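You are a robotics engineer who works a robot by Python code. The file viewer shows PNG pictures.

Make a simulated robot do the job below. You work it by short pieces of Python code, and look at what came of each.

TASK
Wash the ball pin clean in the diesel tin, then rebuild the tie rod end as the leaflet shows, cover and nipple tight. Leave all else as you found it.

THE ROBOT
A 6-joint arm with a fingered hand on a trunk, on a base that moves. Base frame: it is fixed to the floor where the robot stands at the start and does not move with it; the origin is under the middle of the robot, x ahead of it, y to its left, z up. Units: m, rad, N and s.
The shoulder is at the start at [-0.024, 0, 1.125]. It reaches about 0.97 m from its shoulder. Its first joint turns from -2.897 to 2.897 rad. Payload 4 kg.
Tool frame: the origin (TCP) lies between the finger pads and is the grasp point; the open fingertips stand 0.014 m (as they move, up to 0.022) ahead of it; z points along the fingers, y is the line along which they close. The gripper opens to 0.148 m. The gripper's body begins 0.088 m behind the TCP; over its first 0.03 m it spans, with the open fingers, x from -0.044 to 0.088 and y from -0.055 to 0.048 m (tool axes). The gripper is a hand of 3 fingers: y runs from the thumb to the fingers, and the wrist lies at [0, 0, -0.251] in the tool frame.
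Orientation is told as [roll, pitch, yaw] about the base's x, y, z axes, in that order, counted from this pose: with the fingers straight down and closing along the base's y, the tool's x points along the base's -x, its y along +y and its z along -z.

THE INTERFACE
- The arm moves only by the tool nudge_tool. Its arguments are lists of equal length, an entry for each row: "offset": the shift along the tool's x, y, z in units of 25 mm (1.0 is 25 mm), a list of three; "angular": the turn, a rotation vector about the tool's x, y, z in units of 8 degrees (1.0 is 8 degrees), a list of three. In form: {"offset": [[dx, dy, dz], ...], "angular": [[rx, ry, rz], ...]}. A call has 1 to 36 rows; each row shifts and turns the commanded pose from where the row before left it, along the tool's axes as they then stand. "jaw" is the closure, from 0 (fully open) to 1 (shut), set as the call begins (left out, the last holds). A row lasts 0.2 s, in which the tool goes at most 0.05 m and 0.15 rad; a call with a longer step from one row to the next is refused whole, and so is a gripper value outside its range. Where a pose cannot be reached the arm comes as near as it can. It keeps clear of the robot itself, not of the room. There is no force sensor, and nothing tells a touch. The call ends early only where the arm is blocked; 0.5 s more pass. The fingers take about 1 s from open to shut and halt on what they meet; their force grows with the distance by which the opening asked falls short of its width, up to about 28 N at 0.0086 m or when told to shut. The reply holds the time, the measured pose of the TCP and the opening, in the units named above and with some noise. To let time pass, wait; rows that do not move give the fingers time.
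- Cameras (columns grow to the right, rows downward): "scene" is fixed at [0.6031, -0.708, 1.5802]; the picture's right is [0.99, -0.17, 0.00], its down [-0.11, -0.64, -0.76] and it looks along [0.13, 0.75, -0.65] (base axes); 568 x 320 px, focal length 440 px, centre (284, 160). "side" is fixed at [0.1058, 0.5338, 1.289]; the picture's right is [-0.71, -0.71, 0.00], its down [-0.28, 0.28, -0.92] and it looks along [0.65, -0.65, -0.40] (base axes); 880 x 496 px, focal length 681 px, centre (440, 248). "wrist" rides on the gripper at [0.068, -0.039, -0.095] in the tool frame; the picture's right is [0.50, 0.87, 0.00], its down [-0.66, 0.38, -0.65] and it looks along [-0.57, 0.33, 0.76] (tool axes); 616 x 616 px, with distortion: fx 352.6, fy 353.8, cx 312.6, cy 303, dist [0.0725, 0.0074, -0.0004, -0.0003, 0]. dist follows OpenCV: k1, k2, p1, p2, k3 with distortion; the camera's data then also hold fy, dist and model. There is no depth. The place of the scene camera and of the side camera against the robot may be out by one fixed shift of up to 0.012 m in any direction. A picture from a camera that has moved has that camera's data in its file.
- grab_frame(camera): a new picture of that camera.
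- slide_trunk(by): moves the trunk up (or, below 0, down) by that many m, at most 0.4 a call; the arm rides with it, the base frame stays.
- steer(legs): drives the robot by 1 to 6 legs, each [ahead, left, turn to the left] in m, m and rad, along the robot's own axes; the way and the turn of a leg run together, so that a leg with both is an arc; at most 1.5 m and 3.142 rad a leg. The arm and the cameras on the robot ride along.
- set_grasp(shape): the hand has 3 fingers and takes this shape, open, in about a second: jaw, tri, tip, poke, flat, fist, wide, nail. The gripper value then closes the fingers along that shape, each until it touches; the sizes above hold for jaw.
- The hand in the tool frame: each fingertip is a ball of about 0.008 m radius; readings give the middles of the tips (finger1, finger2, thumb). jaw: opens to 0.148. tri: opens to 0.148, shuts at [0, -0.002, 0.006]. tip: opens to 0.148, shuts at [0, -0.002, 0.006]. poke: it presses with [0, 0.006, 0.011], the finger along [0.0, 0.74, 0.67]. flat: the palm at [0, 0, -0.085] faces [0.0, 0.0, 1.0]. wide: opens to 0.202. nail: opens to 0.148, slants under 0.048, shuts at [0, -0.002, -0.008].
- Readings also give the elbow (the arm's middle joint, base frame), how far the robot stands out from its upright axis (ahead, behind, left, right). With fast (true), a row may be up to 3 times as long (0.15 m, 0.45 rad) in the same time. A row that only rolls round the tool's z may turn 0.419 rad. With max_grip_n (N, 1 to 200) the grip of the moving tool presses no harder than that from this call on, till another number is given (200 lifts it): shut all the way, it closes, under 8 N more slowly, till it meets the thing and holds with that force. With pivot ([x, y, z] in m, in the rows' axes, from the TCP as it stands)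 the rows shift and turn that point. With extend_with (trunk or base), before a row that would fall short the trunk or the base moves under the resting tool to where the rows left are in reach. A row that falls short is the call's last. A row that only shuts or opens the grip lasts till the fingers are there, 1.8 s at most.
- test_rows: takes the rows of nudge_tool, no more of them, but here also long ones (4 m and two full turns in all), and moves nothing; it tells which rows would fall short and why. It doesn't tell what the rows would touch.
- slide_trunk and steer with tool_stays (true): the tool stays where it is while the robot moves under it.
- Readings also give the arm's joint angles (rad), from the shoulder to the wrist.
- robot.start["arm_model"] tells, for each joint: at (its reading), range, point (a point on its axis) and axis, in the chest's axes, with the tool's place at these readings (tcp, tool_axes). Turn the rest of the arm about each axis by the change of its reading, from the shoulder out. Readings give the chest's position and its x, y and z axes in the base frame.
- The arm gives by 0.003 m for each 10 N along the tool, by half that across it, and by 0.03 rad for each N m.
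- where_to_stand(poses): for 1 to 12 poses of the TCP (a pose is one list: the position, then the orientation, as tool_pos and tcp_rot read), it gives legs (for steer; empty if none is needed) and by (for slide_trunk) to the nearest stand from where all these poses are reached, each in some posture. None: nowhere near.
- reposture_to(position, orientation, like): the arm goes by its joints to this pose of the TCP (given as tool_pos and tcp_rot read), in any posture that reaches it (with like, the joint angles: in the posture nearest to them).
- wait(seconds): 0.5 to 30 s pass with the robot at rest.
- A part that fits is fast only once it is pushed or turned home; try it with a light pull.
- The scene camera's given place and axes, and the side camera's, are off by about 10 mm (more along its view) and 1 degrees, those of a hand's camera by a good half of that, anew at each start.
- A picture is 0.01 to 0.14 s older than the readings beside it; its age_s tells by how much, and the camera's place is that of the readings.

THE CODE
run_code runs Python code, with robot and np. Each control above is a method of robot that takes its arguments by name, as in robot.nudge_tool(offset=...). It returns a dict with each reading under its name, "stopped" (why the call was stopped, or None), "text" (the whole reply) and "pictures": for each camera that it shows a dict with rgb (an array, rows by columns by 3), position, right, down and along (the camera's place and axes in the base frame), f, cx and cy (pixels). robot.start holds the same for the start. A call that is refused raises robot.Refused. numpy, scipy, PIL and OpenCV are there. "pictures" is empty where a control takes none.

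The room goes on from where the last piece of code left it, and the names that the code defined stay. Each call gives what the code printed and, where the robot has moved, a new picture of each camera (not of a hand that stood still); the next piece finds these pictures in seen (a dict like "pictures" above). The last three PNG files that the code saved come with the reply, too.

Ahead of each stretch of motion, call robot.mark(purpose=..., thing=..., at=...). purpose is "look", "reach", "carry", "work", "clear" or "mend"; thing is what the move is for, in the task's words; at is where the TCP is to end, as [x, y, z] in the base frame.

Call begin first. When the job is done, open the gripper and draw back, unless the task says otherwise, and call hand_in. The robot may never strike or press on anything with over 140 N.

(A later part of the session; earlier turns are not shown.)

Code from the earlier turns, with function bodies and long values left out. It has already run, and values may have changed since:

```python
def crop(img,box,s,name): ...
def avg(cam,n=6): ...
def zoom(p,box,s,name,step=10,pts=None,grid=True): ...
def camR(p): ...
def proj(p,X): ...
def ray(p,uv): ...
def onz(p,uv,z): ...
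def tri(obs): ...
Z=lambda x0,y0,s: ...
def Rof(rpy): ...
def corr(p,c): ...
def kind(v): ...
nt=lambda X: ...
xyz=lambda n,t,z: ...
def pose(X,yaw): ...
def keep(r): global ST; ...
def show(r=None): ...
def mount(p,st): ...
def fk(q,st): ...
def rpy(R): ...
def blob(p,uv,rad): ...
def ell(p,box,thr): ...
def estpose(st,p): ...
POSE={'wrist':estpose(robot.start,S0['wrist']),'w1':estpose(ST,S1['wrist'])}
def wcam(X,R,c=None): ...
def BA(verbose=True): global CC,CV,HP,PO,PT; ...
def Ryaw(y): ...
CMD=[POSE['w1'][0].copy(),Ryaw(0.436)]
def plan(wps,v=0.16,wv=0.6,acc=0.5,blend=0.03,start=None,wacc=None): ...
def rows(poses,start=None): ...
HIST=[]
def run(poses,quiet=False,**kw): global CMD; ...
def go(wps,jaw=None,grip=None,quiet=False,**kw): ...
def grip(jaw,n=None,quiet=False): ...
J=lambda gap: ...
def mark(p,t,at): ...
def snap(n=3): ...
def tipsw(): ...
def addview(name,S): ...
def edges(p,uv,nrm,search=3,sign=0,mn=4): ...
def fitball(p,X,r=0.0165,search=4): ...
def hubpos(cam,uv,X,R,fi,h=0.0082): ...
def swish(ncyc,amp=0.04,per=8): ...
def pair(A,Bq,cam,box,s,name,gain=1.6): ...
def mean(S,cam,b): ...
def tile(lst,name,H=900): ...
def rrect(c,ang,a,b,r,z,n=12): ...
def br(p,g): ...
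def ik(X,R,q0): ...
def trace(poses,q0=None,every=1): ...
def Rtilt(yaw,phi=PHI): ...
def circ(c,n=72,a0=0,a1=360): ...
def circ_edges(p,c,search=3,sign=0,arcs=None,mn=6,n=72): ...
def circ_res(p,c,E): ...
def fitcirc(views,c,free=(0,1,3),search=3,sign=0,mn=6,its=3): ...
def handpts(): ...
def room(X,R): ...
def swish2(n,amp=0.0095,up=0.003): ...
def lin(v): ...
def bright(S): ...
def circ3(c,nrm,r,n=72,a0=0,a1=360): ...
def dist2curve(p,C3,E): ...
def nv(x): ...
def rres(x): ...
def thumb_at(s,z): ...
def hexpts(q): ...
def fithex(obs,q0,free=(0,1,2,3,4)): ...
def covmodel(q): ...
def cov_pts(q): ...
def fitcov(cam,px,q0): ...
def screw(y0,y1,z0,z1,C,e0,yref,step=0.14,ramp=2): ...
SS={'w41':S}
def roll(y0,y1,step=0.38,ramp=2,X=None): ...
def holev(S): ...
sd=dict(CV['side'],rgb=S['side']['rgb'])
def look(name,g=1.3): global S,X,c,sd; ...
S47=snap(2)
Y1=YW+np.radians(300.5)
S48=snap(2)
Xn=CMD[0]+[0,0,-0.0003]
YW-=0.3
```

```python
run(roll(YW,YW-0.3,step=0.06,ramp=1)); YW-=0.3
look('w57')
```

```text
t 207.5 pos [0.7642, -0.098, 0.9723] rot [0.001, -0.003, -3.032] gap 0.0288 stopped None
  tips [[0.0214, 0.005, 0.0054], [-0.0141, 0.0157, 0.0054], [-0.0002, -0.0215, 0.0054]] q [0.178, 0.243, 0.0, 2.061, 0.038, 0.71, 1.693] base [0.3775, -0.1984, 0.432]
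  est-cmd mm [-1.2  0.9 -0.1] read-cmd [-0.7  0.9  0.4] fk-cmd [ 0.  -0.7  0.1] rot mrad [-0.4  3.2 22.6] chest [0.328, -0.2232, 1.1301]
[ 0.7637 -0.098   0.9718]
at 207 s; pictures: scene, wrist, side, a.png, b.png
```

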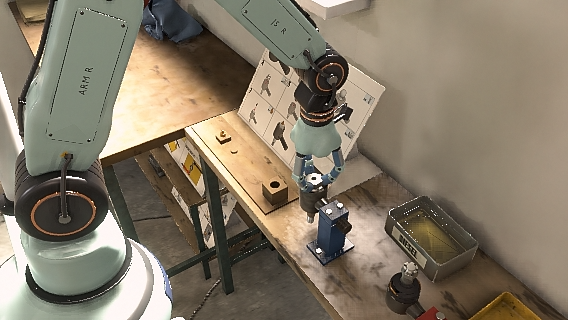

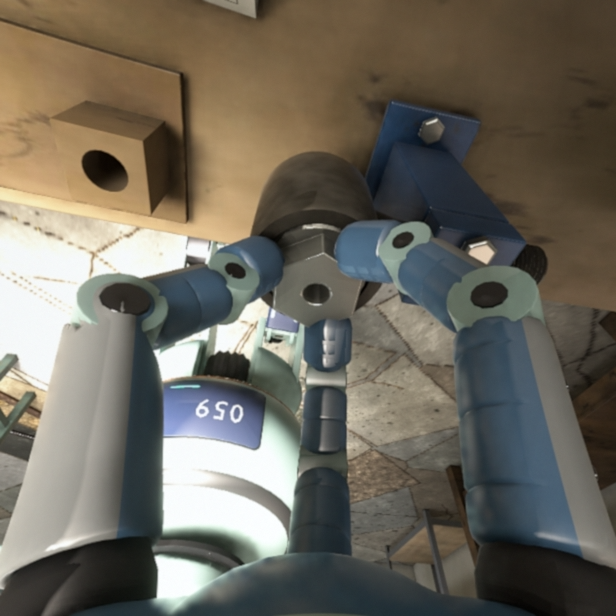

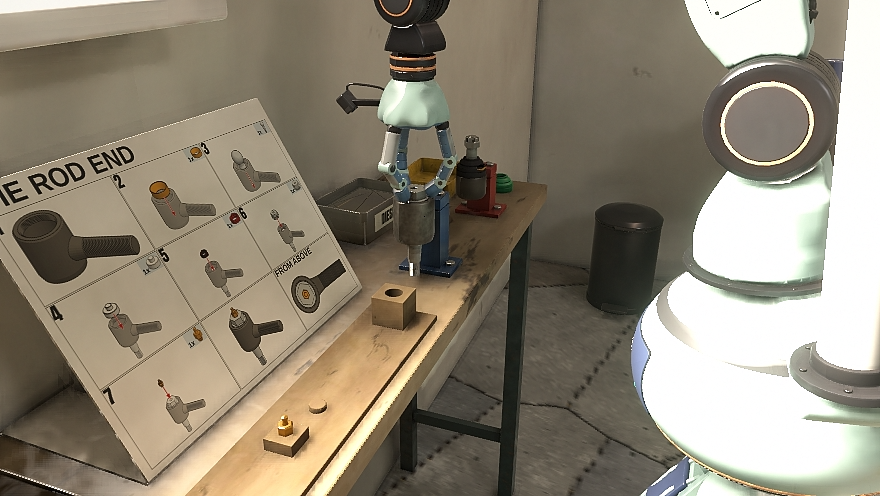

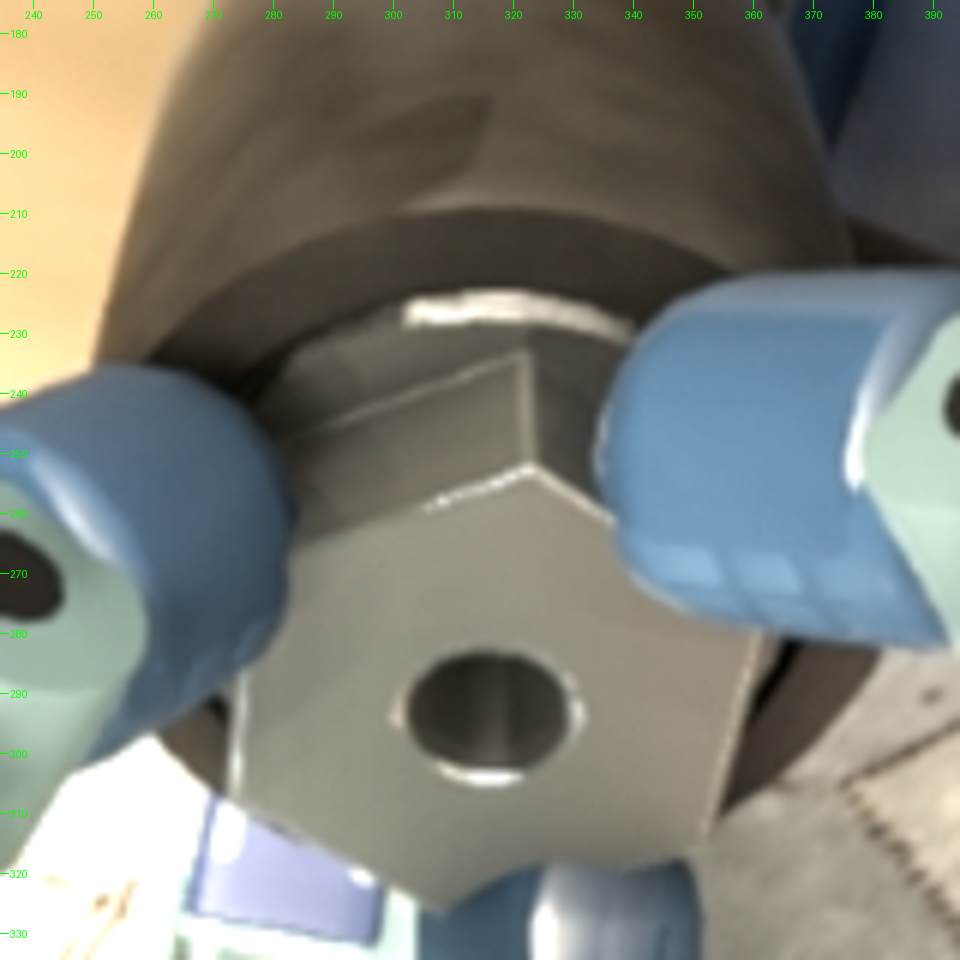

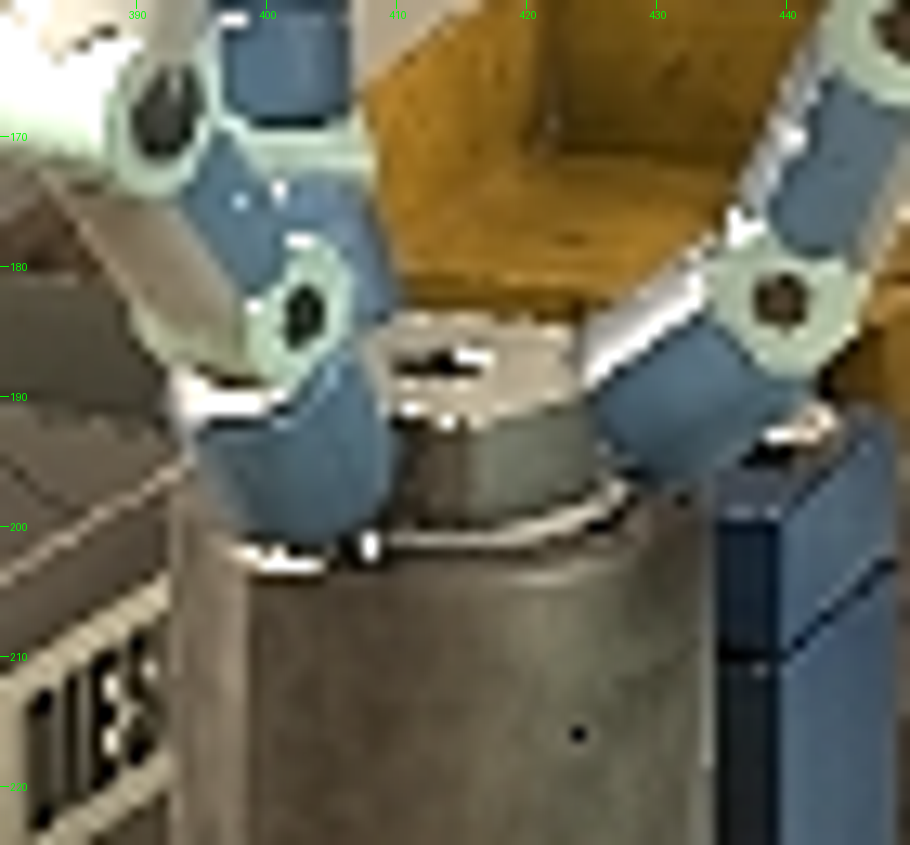

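```python
for k,px in (('w55',[(284,262.5),(336.5,259),(362,292),(338,323),(294,326),(265.5,297.5),(286,242.3),(334.5,239),(312.7,294.7)]),
             ('w56',[(282.5,262.3),(335,257.3),(362,290),(339.5,322),(294.5,325.5),(265.5,298),(284.5,242.5),(333.5,238),(312.7,294)]),
             ('w57',[(322.7,252.5),(361,279),(352,316),(308,326.5),(273.5,307),(322,233),(315.7,293)])):
    Xk,Rk=POSE[k]; y=rpy(Rk)[2]
    best=min((fitcov(CV[k],px,[Xk[0],Xk[1],Xk[2]-0.001,0,0,y+d]) for d in (0,0.15,0.35)),key=lambda t:t[1])
    print(k,best[0].round(4),'hex deg',np.degrees(best[0][5]).round(1),'hand',np.degrees(y).round(1),best[1].round(2))
```

```text
w55 [ 0.7666 -0.0985  0.9692  0.0072 -0.0013 -2.387 ] hex deg -136.8 hand -140.8 0.37
w56 [ 0.7661 -0.0986  0.9693  0.0053  0.0037 -2.6473] hex deg -151.7 hand -157.4 0.47
w57 [ 0.7651 -0.098   0.9694 -0.0201  0.0032 -2.6433] hex deg -151.5 hand -173.8 0.59
at 207 s; pictures: none, as the robot has not moved
```

```python
for k in ('w15','w16','w14','w13','w31','w32','w36'):
    if k in CV: print(k,CV[k]['position'].round(3),proj(CV[k],np.array([[0.597,0.236,0.852]])).round(0))
p16=proj(CV['w16'],np.array([[0.597,0.236,0.852]]))[0]
zoom(CV['w16'],(int(p16[0])-45,int(p16[1])-45,int(p16[0])+45,int(p16[1])+45),10,'a.png')
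zoom(CV['w31'],(345,475,405,540),14,'b.png',step=5)
zoom(sd,(262,405,312,450),18,'c.png',step=5)
```

```text
w15 [0.611 0.202 0.972] [[317. 143.]]
w16 [0.61  0.204 0.944] [[318. 171.]]
w14 [0.588 0.035 0.971] [[131205. 396351.]]
w13 [0.588 0.034 1.018] [[11332. 23032.]]
w31 [ 0.711 -0.031  0.949] [[372. 515.]]
w32 [ 0.71  -0.03   0.945] [[374. 521.]]
w36 [0.697 0.118 0.953] [[135. 380.]]
at 207 s; pictures: a.png, b.png, c.png
```

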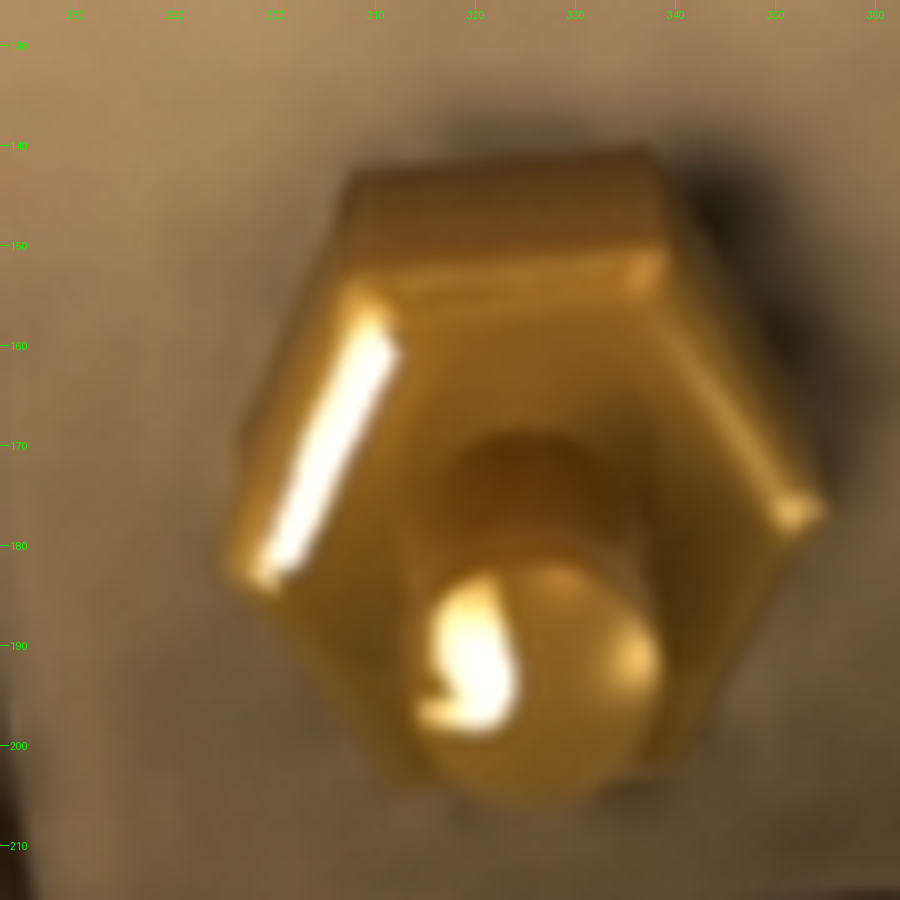

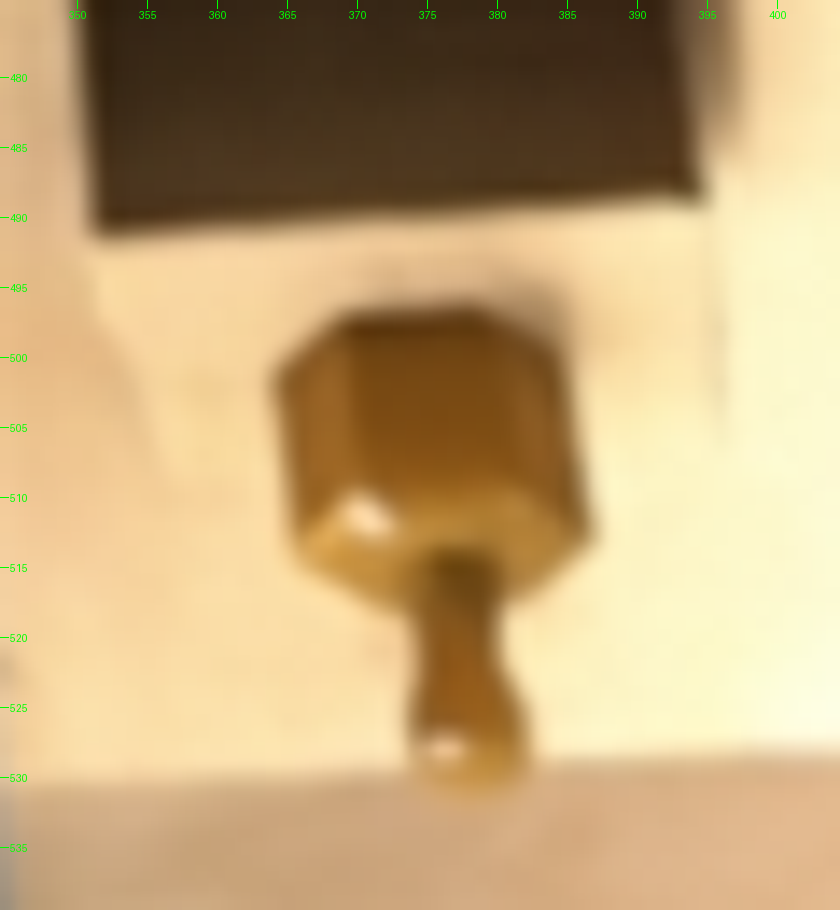

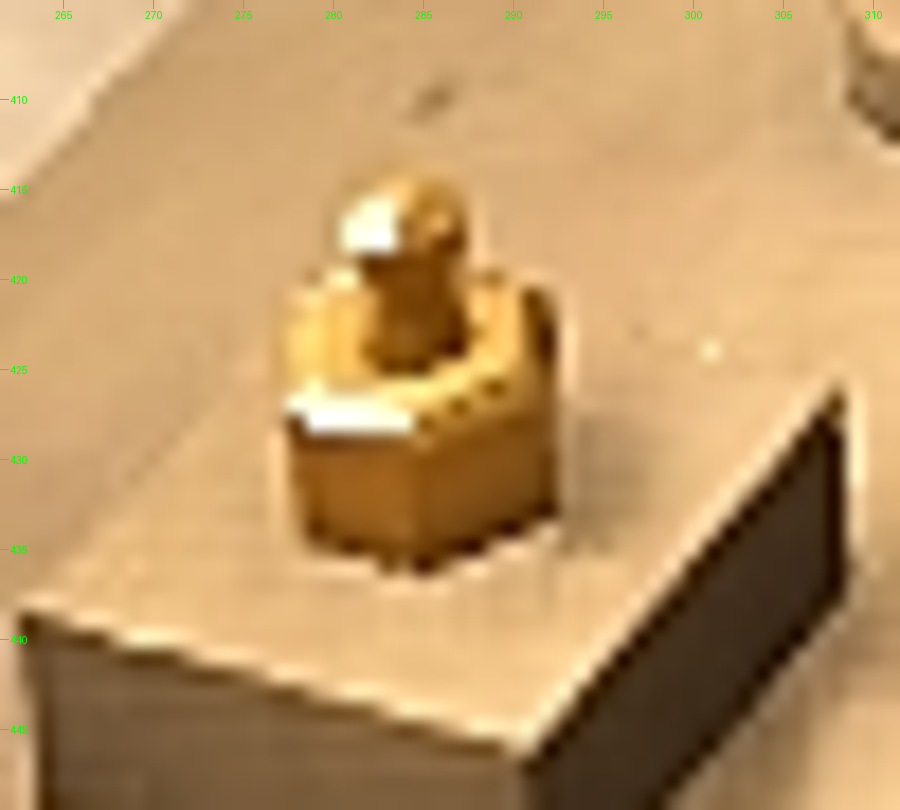

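```python
B,res=tri([(CV['w15'],np.array([325,161.])),(CV['w16'],np.array([326.2,194.])),(CV['w31'],np.array([378,527.])),(sd,np.array([283.8,417.3]))]); print('ball',B,res)
ob=[(CV['w16'],[(307,153),(338.5,150),(355,176.5),(340,202.5),(311.5,205),(295,182.5)]),(CV['w15'],[(309.5,128.5),(335.5,126.3),(348.7,149),(337.5,172),(313.5,173),(300,154)]),(CV['w31'],[(365.3,513),(387,512.5)]),(sd,[(277.3,427.5),(284.8,429.3),(292.3,426)])]
NH,e=fithex(ob,[B[0],B[1],0.851,0.008,0]); print('hex top',NH,np.degrees(NH[4]),e)
ob=[(CV['w16'],[(307.3,142.5),(337.3,140)]),(CV['w15'],[(310,121.7),(334.3,119.8)]),(CV['w31'],[(364,501),(368.8,496.7),(379.5,496.3),(384.7,500)]),(sd,[(278.5,434.5),(284.7,436.5),(292.3,433.3)])]
NB,e=fithex(ob,[NH[0],NH[1],0.841,NH[3],0],free=(0,1,2,4)); print('hex bottom',NB,np.degrees(NB[4]),e)
print(nt(np.r_[NH[:3]]))
print('ball r',10.5/353*np.linalg.norm(B-CV['w15']['position']),12.3/353*np.linalg.norm(B-CV['w16']['position']))
```

```text
ball [0.594  0.2376 0.8595] [array([-0.3, -1.2]), array([ 1.5, -1.1]), array([-0.8,  1.5]), array([0.2, 0.8])]
hex top [0.5942 0.2378 0.8507 0.008  0.4366] 25.016778209286503 0.97
hex bottom [0.5941 0.2379 0.8422 0.008  0.4321] 24.758302375815383 1.01
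[0.6393 0.0311 0.8507]
ball r 0.003555439565338578 0.003222307479820829
at 207 s; pictures: none, as the robot has not moved
```

```python
mark('clear','cover',CMD[0]+[0,0,0.03])
grip(J(0.044))
mark('reach','nipple',[NH[0],NH[1],0.858])
YN=np.radians(24.8-60); X0=CMD[0]
tg=np.array([NH[0]-0.0012,NH[1]-0.0018,0.8615])
wp=[(X0+[0,0,0.03],None),([0.70,0.025,1.0],YW+1.15),([tg[0],tg[1],0.94],YN),(tg,YN)]
P=plan(wp,v=0.16,wv=0.7,blend=[0.014,0.06,0.035]); trace(P,every=4)
run(P); YW=YN
S=snap(3); c=addview('w58',S); X=HIST[-1]['est'][0]; print(X)
zoom(c,(240,210,390,360),6,'a.png',pts=list(proj(c,hexpts(NH)))+list(proj(c,hexpts(NB)))+list(proj(c,np.array([B]))))
sd=dict(CV['side'],rgb=S['side']['rgb'])
zoom(sd,(235,375,335,465),9,'b.png')
zoom(br(sd,1.4),(385,170,445,215),14,'c.png')
```

```text
t 209.5 pos [0.7656, -0.0987, 0.9732] rot [0.002, -0.002, -3.059] gap 0.0456 stopped None
  tips [[0.0259, 0.0146, 0.0062], [-0.0256, 0.0148, 0.0045], [-0.0003, -0.0299, 0.0059]] q [0.176, 0.243, 0.0, 2.058, 0.035, 0.714, 1.721] base [0.3775, -0.1984, 0.432]
  est-cmd mm [ 0.4 -0.3  1.5] read-cmd [0.7 0.2 1.3] fk-cmd [ 0.3 -0.3  0.9] rot mrad [-0.6  2.  -2.9] chest [0.328, -0.2233, 1.1301]
0 [0.18 0.22 0.   2.06 0.03 0.73 1.72] 0.0
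4 [0.05 0.17 0.   2.06 0.01 0.77 1.43] 0.0
8 [-0.13  0.18  0.    2.07 -0.02  0.77  1.08] 0.0
12 [-0.34  0.24  0.    2.03 -0.07  0.74  0.77] 0.0
16 [-0.55  0.38  0.    1.91 -0.1   0.74  0.46] 0.0
20 [-0.65  0.56  0.    1.8  -0.13  0.67  0.23] 0.0
22 [-0.65  0.63  0.    1.8  -0.14  0.6   0.24] 0.0
t 214.5 pos [0.5945, 0.2366, 0.861] rot [-0.004, -0.005, -0.62] gap 0.0456 stopped None
  tips [[0.0259, 0.0146, 0.0062], [-0.0256, 0.0148, 0.0045], [-0.0003, -0.0299, 0.0059]] q [-0.646, 0.637, 0.0, 1.798, -0.143, 0.609, 0.243] base [0.3774, -0.1984, 0.432]
  est-cmd mm [ 1.6  0.5 -0.3] read-cmd [ 1.5  0.6 -0.5] fk-cmd [ 2.  -0.   0.2] rot mrad [-5.6 -0.8 -5.5] chest [0.3281, -0.2231, 1.1301]
[0.5947 0.2365 0.8612]
at 214 s; pictures: scene, wrist, side, a.png, b.png, c.png
```

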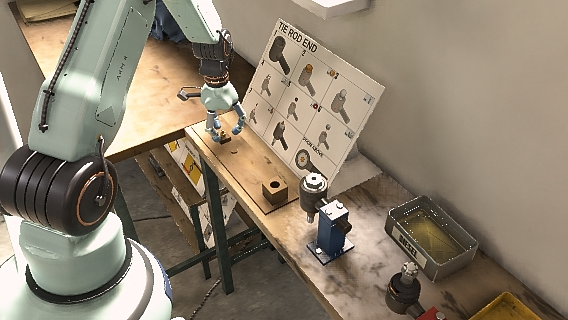

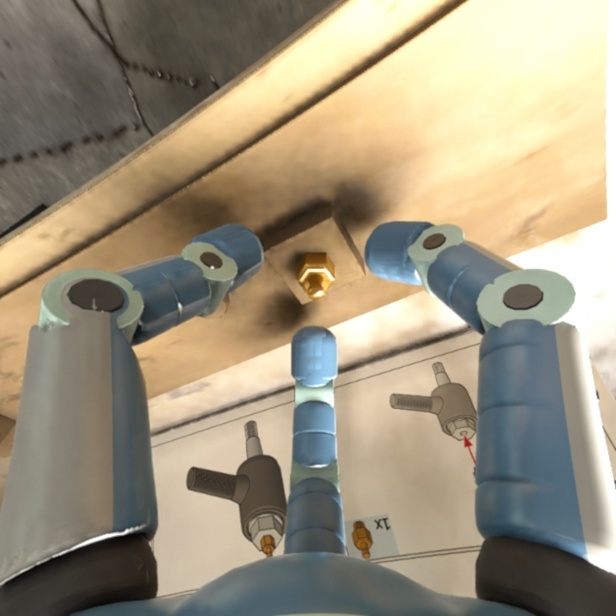

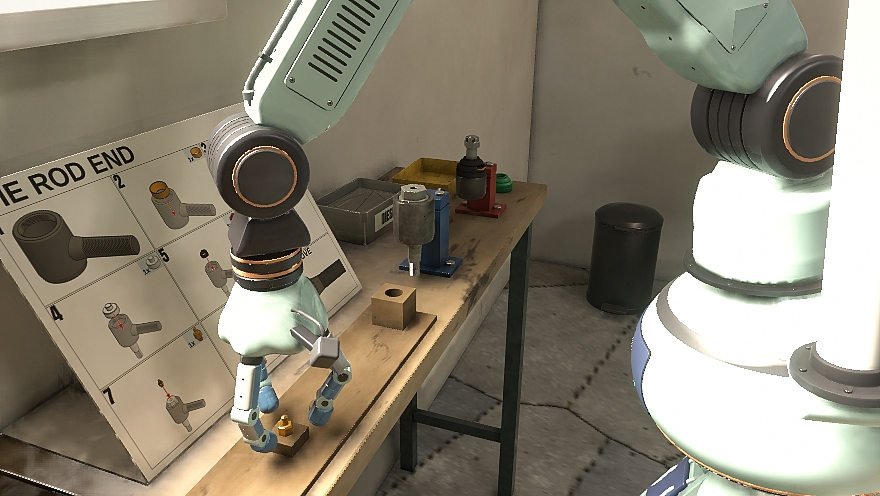

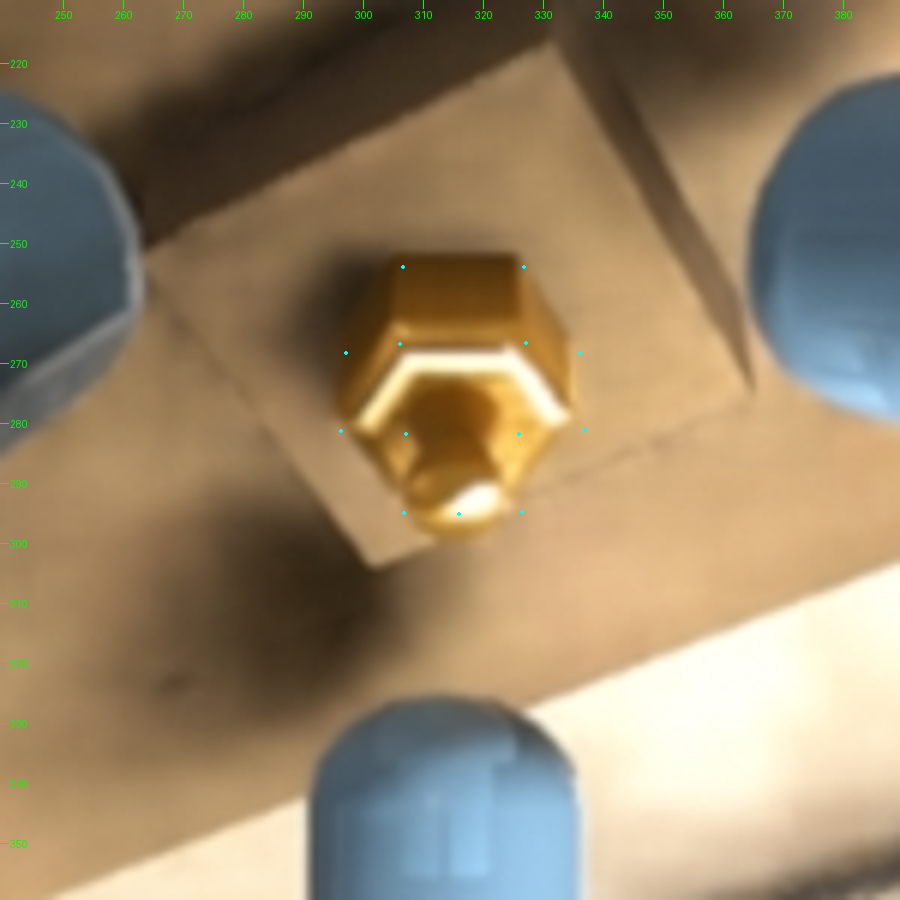

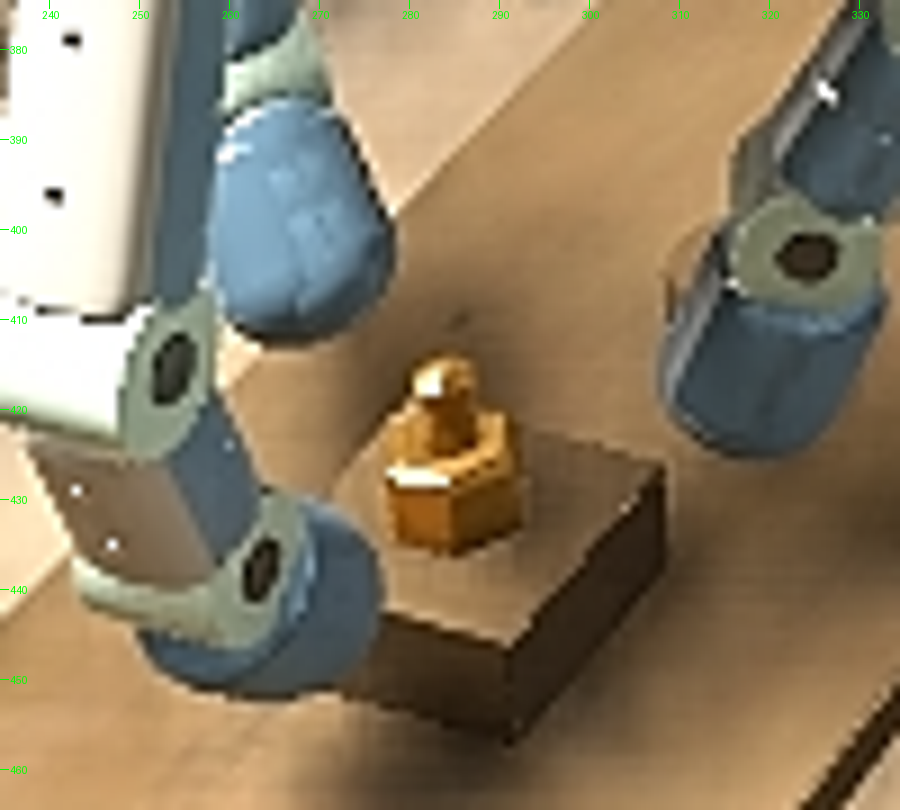

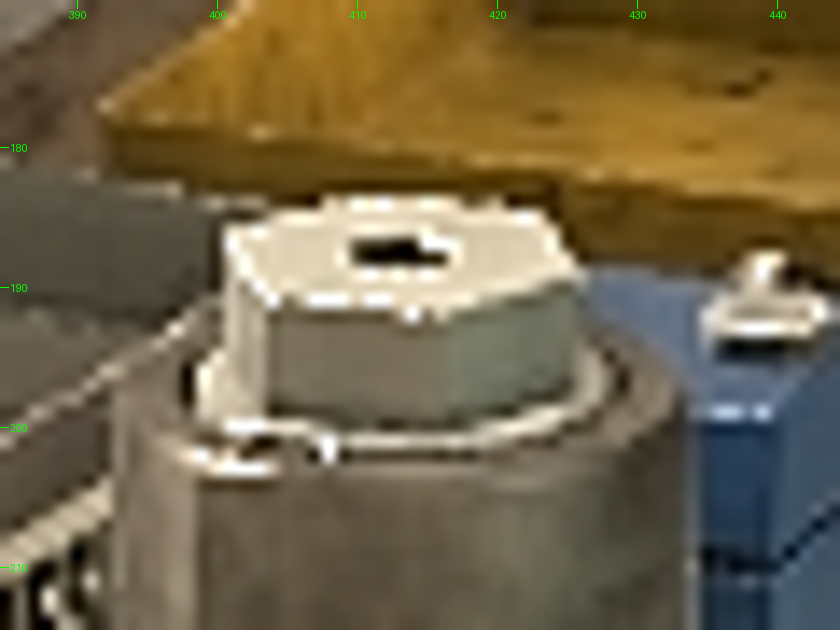

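```python
obt=[(CV['w16'],[(307,153),(338.5,150),(355,176.5),(340,202.5),(311.5,205),(295,182.5)]),(CV['w15'],[(309.5,128.5),(335.5,126.3),(348.7,149),(337.5,172),(313.5,173),(300,154)]),(CV['w31'],[(365.3,513),(387,512.5)]),(sd,[(277.3,427.5),(284.8,429.3),(292.3,426)]),(c,[(304.8,263.7),(326,263.3),(335.3,277.5),(295.3,278)])]
obb=[(CV['w16'],[(307.3,142.5),(337.3,140)]),(CV['w15'],[(310,121.7),(334.3,119.8)]),(CV['w31'],[(364,501),(368.8,496.7),(379.5,496.3),(384.7,500)]),(sd,[(278.5,434.5),(284.7,436.5),(292.3,433.3)]),(c,[(305,251.8),(325.7,251.8),(334.5,265.5)])]
NH,e=fithex(obt,NH); print('hex top',NH,e)
NB,e=fithex(obb,NB,free=(0,1,2,4)); print('hex bottom',NB,e)
for nm,px in (('near',((291,446.3),(331.5,216.5))),):
    pass
# block top corners in this view and the side view
print(tri([(c,np.array([331.5,216.5])),(sd,np.array([291,446.3]))]))
print(tri([(c,np.array([263,252.5])),(sd,np.array([308.3,426]))]))
print(tipsw())
```

```text
hex top [0.594  0.238  0.8499 0.0081 0.4429] 1.21
hex bottom [0.5937 0.2378 0.8419 0.008  0.4741] 1.07
(array([0.5715, 0.2457, 0.8434]), [array([1.1, 1.4]), array([0.6, 0.2])])
(array([0.5827, 0.2183, 0.8455]), [array([0.6, 0.5]), array([0.3, 0.1])])
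[[0.5821 0.2634 0.8548]
 [0.6241 0.2337 0.8567]
 [0.5775 0.212  0.8554]]
at 214 s; pictures: none, as the robot has not moved
```

```python
go([(CMD[0]+[-0.0006,0.0012,-0.0032],None)],v=0.02,jaw=J(0.034))
grip(1,10)
S=snap(3); c=addview('w59',S); X=HIST[-1]['est'][0]; print(X)
zoom(c,(240,210,390,360),6,'a.png')
sd=dict(CV['side'],rgb=S['side']['rgb'])
zoom(sd,(245,385,325,460),11,'b.png')
```

```text
t 215.3 pos [0.595, 0.238, 0.8594] rot [-0.002, -0.003, -0.62] gap 0.0346 stopped None
  tips [[0.0169, 0.0103, 0.0038], [-0.0185, 0.0103, 0.0033], [-0.0003, -0.0217, 0.0039]] q [-0.648, 0.644, 0.0, 1.794, -0.145, 0.606, 0.246] base [0.3775, -0.1984, 0.432]
  est-cmd mm [1.8 0.8 0.9] read-cmd [2.6 0.8 1.1] fk-cmd [ 2.  -0.   0.9] rot mrad [-3.3 -0.6 -5.6] chest [0.328, -0.2233, 1.1301]
t 216.9 pos [0.5948, 0.2378, 0.8595] rot [-0.002, -0.003, -0.62] gap 0.0099 stopped None
  tips [[0.0116, 0.0073, 0.0047], [-0.011, 0.0067, 0.006], [-0.0006, -0.0109, 0.0057]] q [-0.648, 0.644, 0.0, 1.796, -0.145, 0.604, 0.246] base [0.3775, -0.1984, 0.432]
  est-cmd mm [1.6 0.6 1. ] read-cmd [2.4 0.6 1.2] fk-cmd [ 1.7 -0.5  0.5] rot mrad [-3.3 -0.6 -5.6] chest [0.328, -0.2234, 1.1301]
[0.594  0.2379 0.8593]
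at 217 s; pictures: scene, wrist, side, a.png, b.png
```

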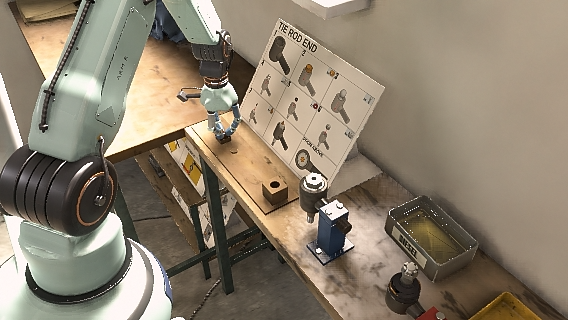

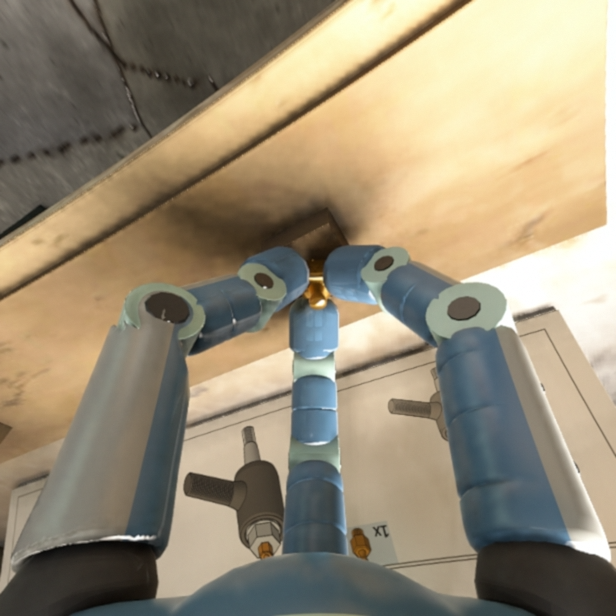

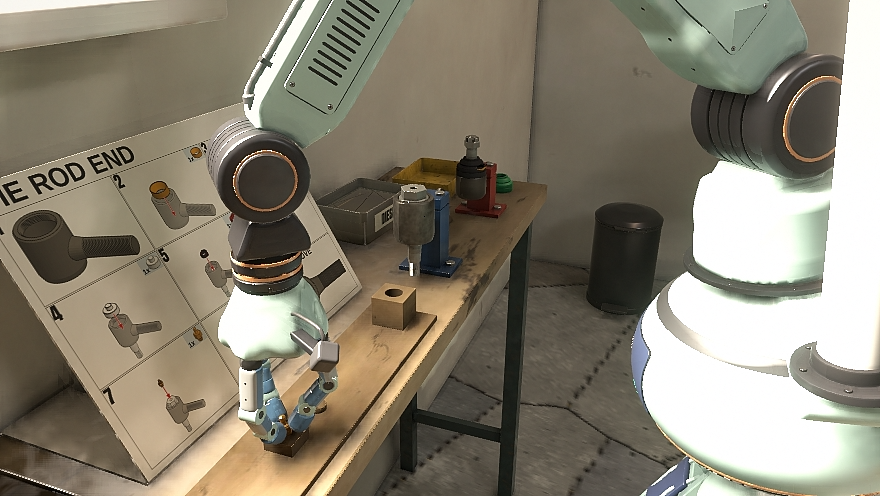

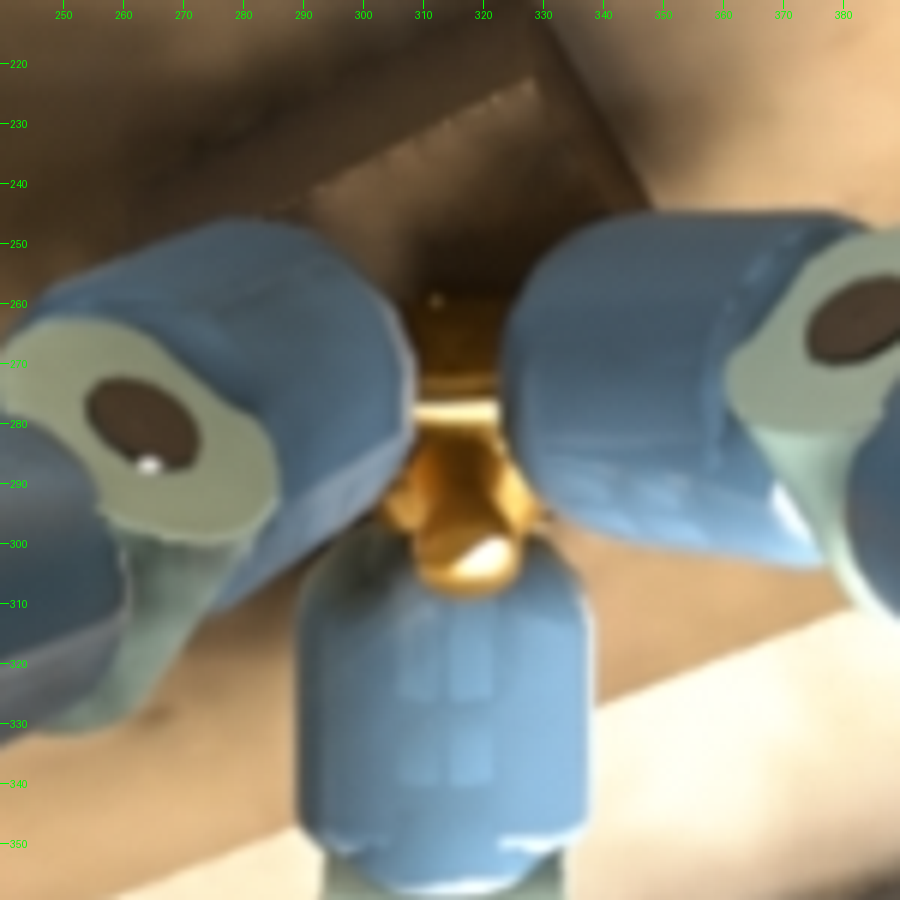

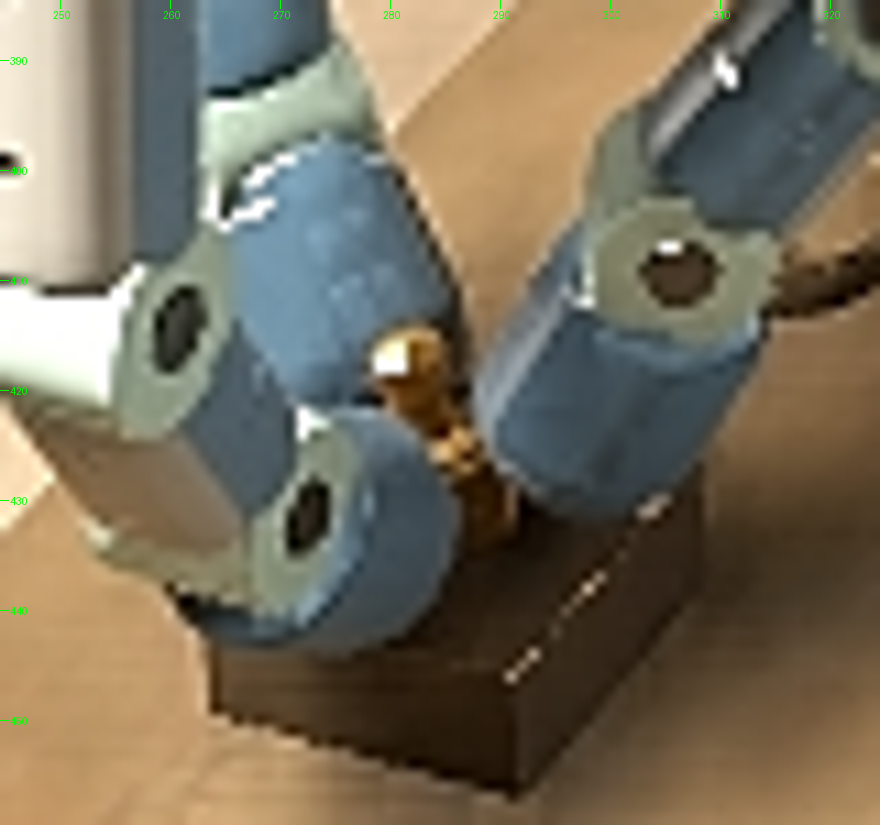

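```python
mark('mend','nipple',CMD[0]+[0,0,-0.0025])
grip(J(0.02))
go([(CMD[0]+[-0.0005,-0.0004,-0.0028],None)],v=0.015)
S=snap(3); c=addview('w60',S); X=HIST[-1]['est'][0]; print(X)
zoom(br(c,1.5),(260,225,370,335),8,'a.png')
sd=dict(CV['side'],rgb=S['side']['rgb'])
zoom(br(sd,1.3),(245,385,325,460),11,'b.png')
```

```text
t 218.1 pos [0.5949, 0.2379, 0.859] rot [-0.002, -0.003, -0.62] gap 0.0198 stopped None
  tips [[0.0147, 0.0088, 0.0067], [-0.0149, 0.0089, 0.0049], [-0.0004, -0.0173, 0.0064]] q [-0.648, 0.644, 0.0, 1.794, -0.145, 0.604, 0.246] base [0.3775, -0.1984, 0.432]
  est-cmd mm [1.7 0.7 0.5] read-cmd [2.5 0.7 0.7] fk-cmd [2.3 0.5 0.9] rot mrad [-3.3 -0.6 -5.6] chest [0.3281, -0.2233, 1.1301]
t 218.7 pos [0.5952, 0.2375, 0.8574] rot [-0.002, -0.005, -0.62] gap 0.0209 stopped None
  tips [[0.0147, 0.0088, 0.0067], [-0.0149, 0.0089, 0.0049], [-0.0005, -0.0176, 0.0046]] q [-0.648, 0.648, 0.0, 1.794, -0.145, 0.6, 0.248] base [0.3775, -0.1984, 0.432]
  est-cmd mm [2.9 0.9 1.8] read-cmd [3.3 0.7 1.9] fk-cmd [2.5 0.9 1.9] rot mrad [-4.1 -1.8 -5.7] chest [0.328, -0.2234, 1.1302]
[0.5948 0.2378 0.8573]
at 219 s; pictures: scene, wrist, side, a.png, b.png
```

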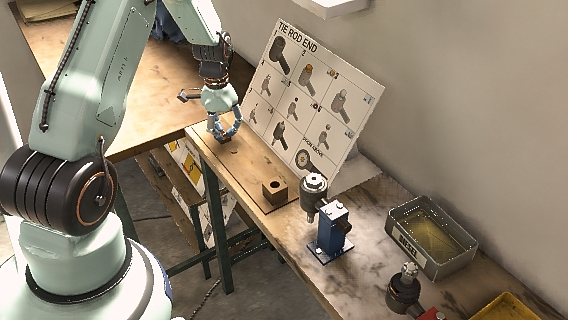

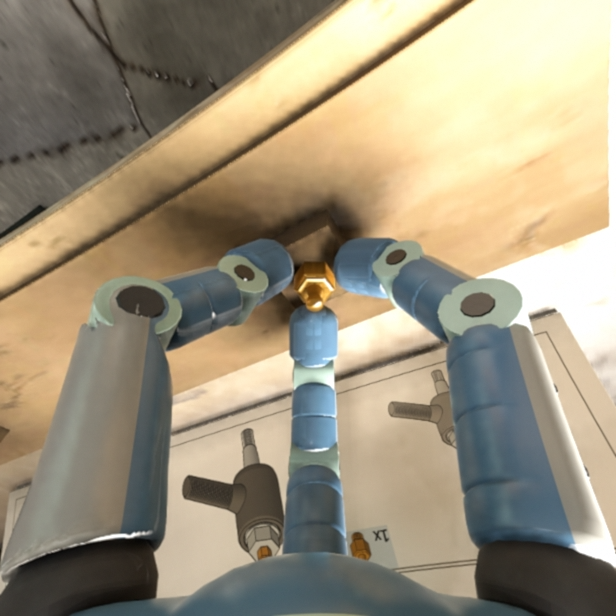

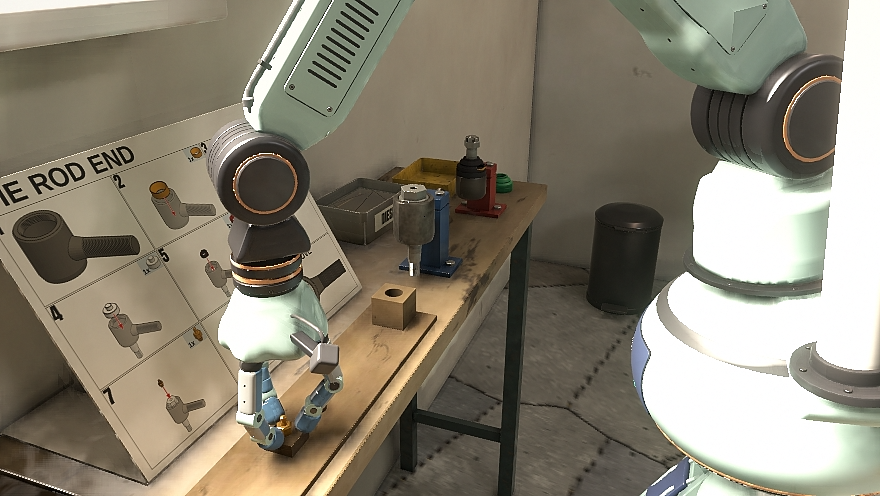

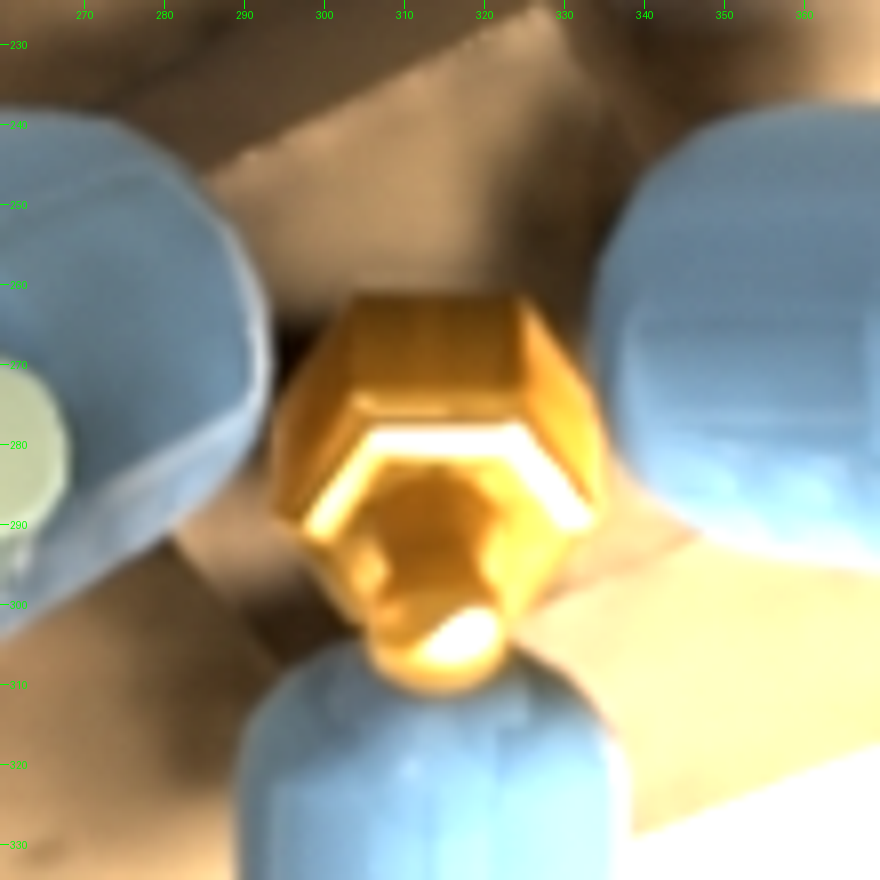

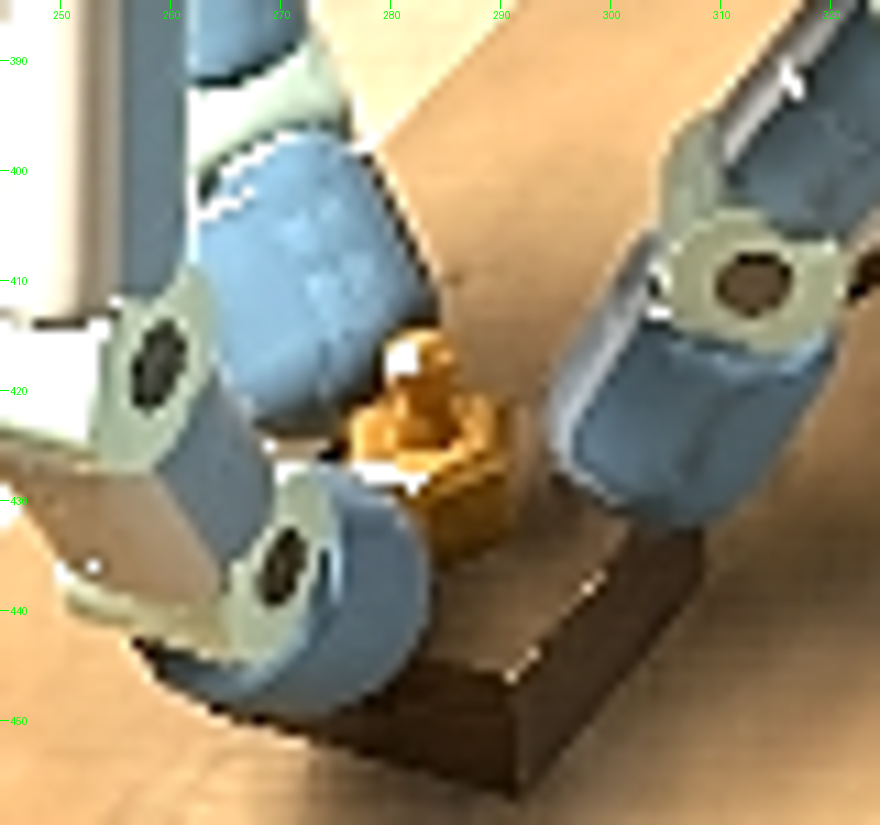

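```python
q,e=fithex([(c,[(303.5,274.3),(324.7,274),(335,288.5),(293.5,289)])],NH,free=(0,1,4)); print(q,(q[:2]-X[:2])*1e3)
grip(1,7)
S=snap(3); c=addview('w61',S); X=HIST[-1]['est'][0]; print(X)
zoom(br(c,1.5),(260,225,370,335),8,'a.png')
sd=dict(CV['side'],rgb=S['side']['rgb'])
zoom(br(sd,1.3),(245,385,325,460),11,'b.png')
```

```text
[0.5956 0.2381 0.8499 0.0081 0.4423] [0.7962 0.297 ]
t 219.4 pos [0.5953, 0.2382, 0.8575] rot [0.001, -0.004, -0.619] gap 0.0123 stopped None
  tips [[0.0144, 0.0076, 0.0063], [-0.0106, 0.0053, 0.0069], [0.0, -0.0144, 0.0072]] q [-0.648, 0.646, 0.0, 1.794, -0.148, 0.602, 0.25] base [0.3775, -0.1984, 0.432]
  est-cmd mm [3.5 1.6 2.3] read-cmd [3.4 1.4 2. ] fk-cmd [3.3 0.5 2.9] rot mrad [-1.6 -3.7 -5.2] chest [0.3283, -0.2236, 1.1302]
[0.5954 0.2384 0.8578]
at 219 s; pictures: scene, wrist, side, a.png, b.png
```

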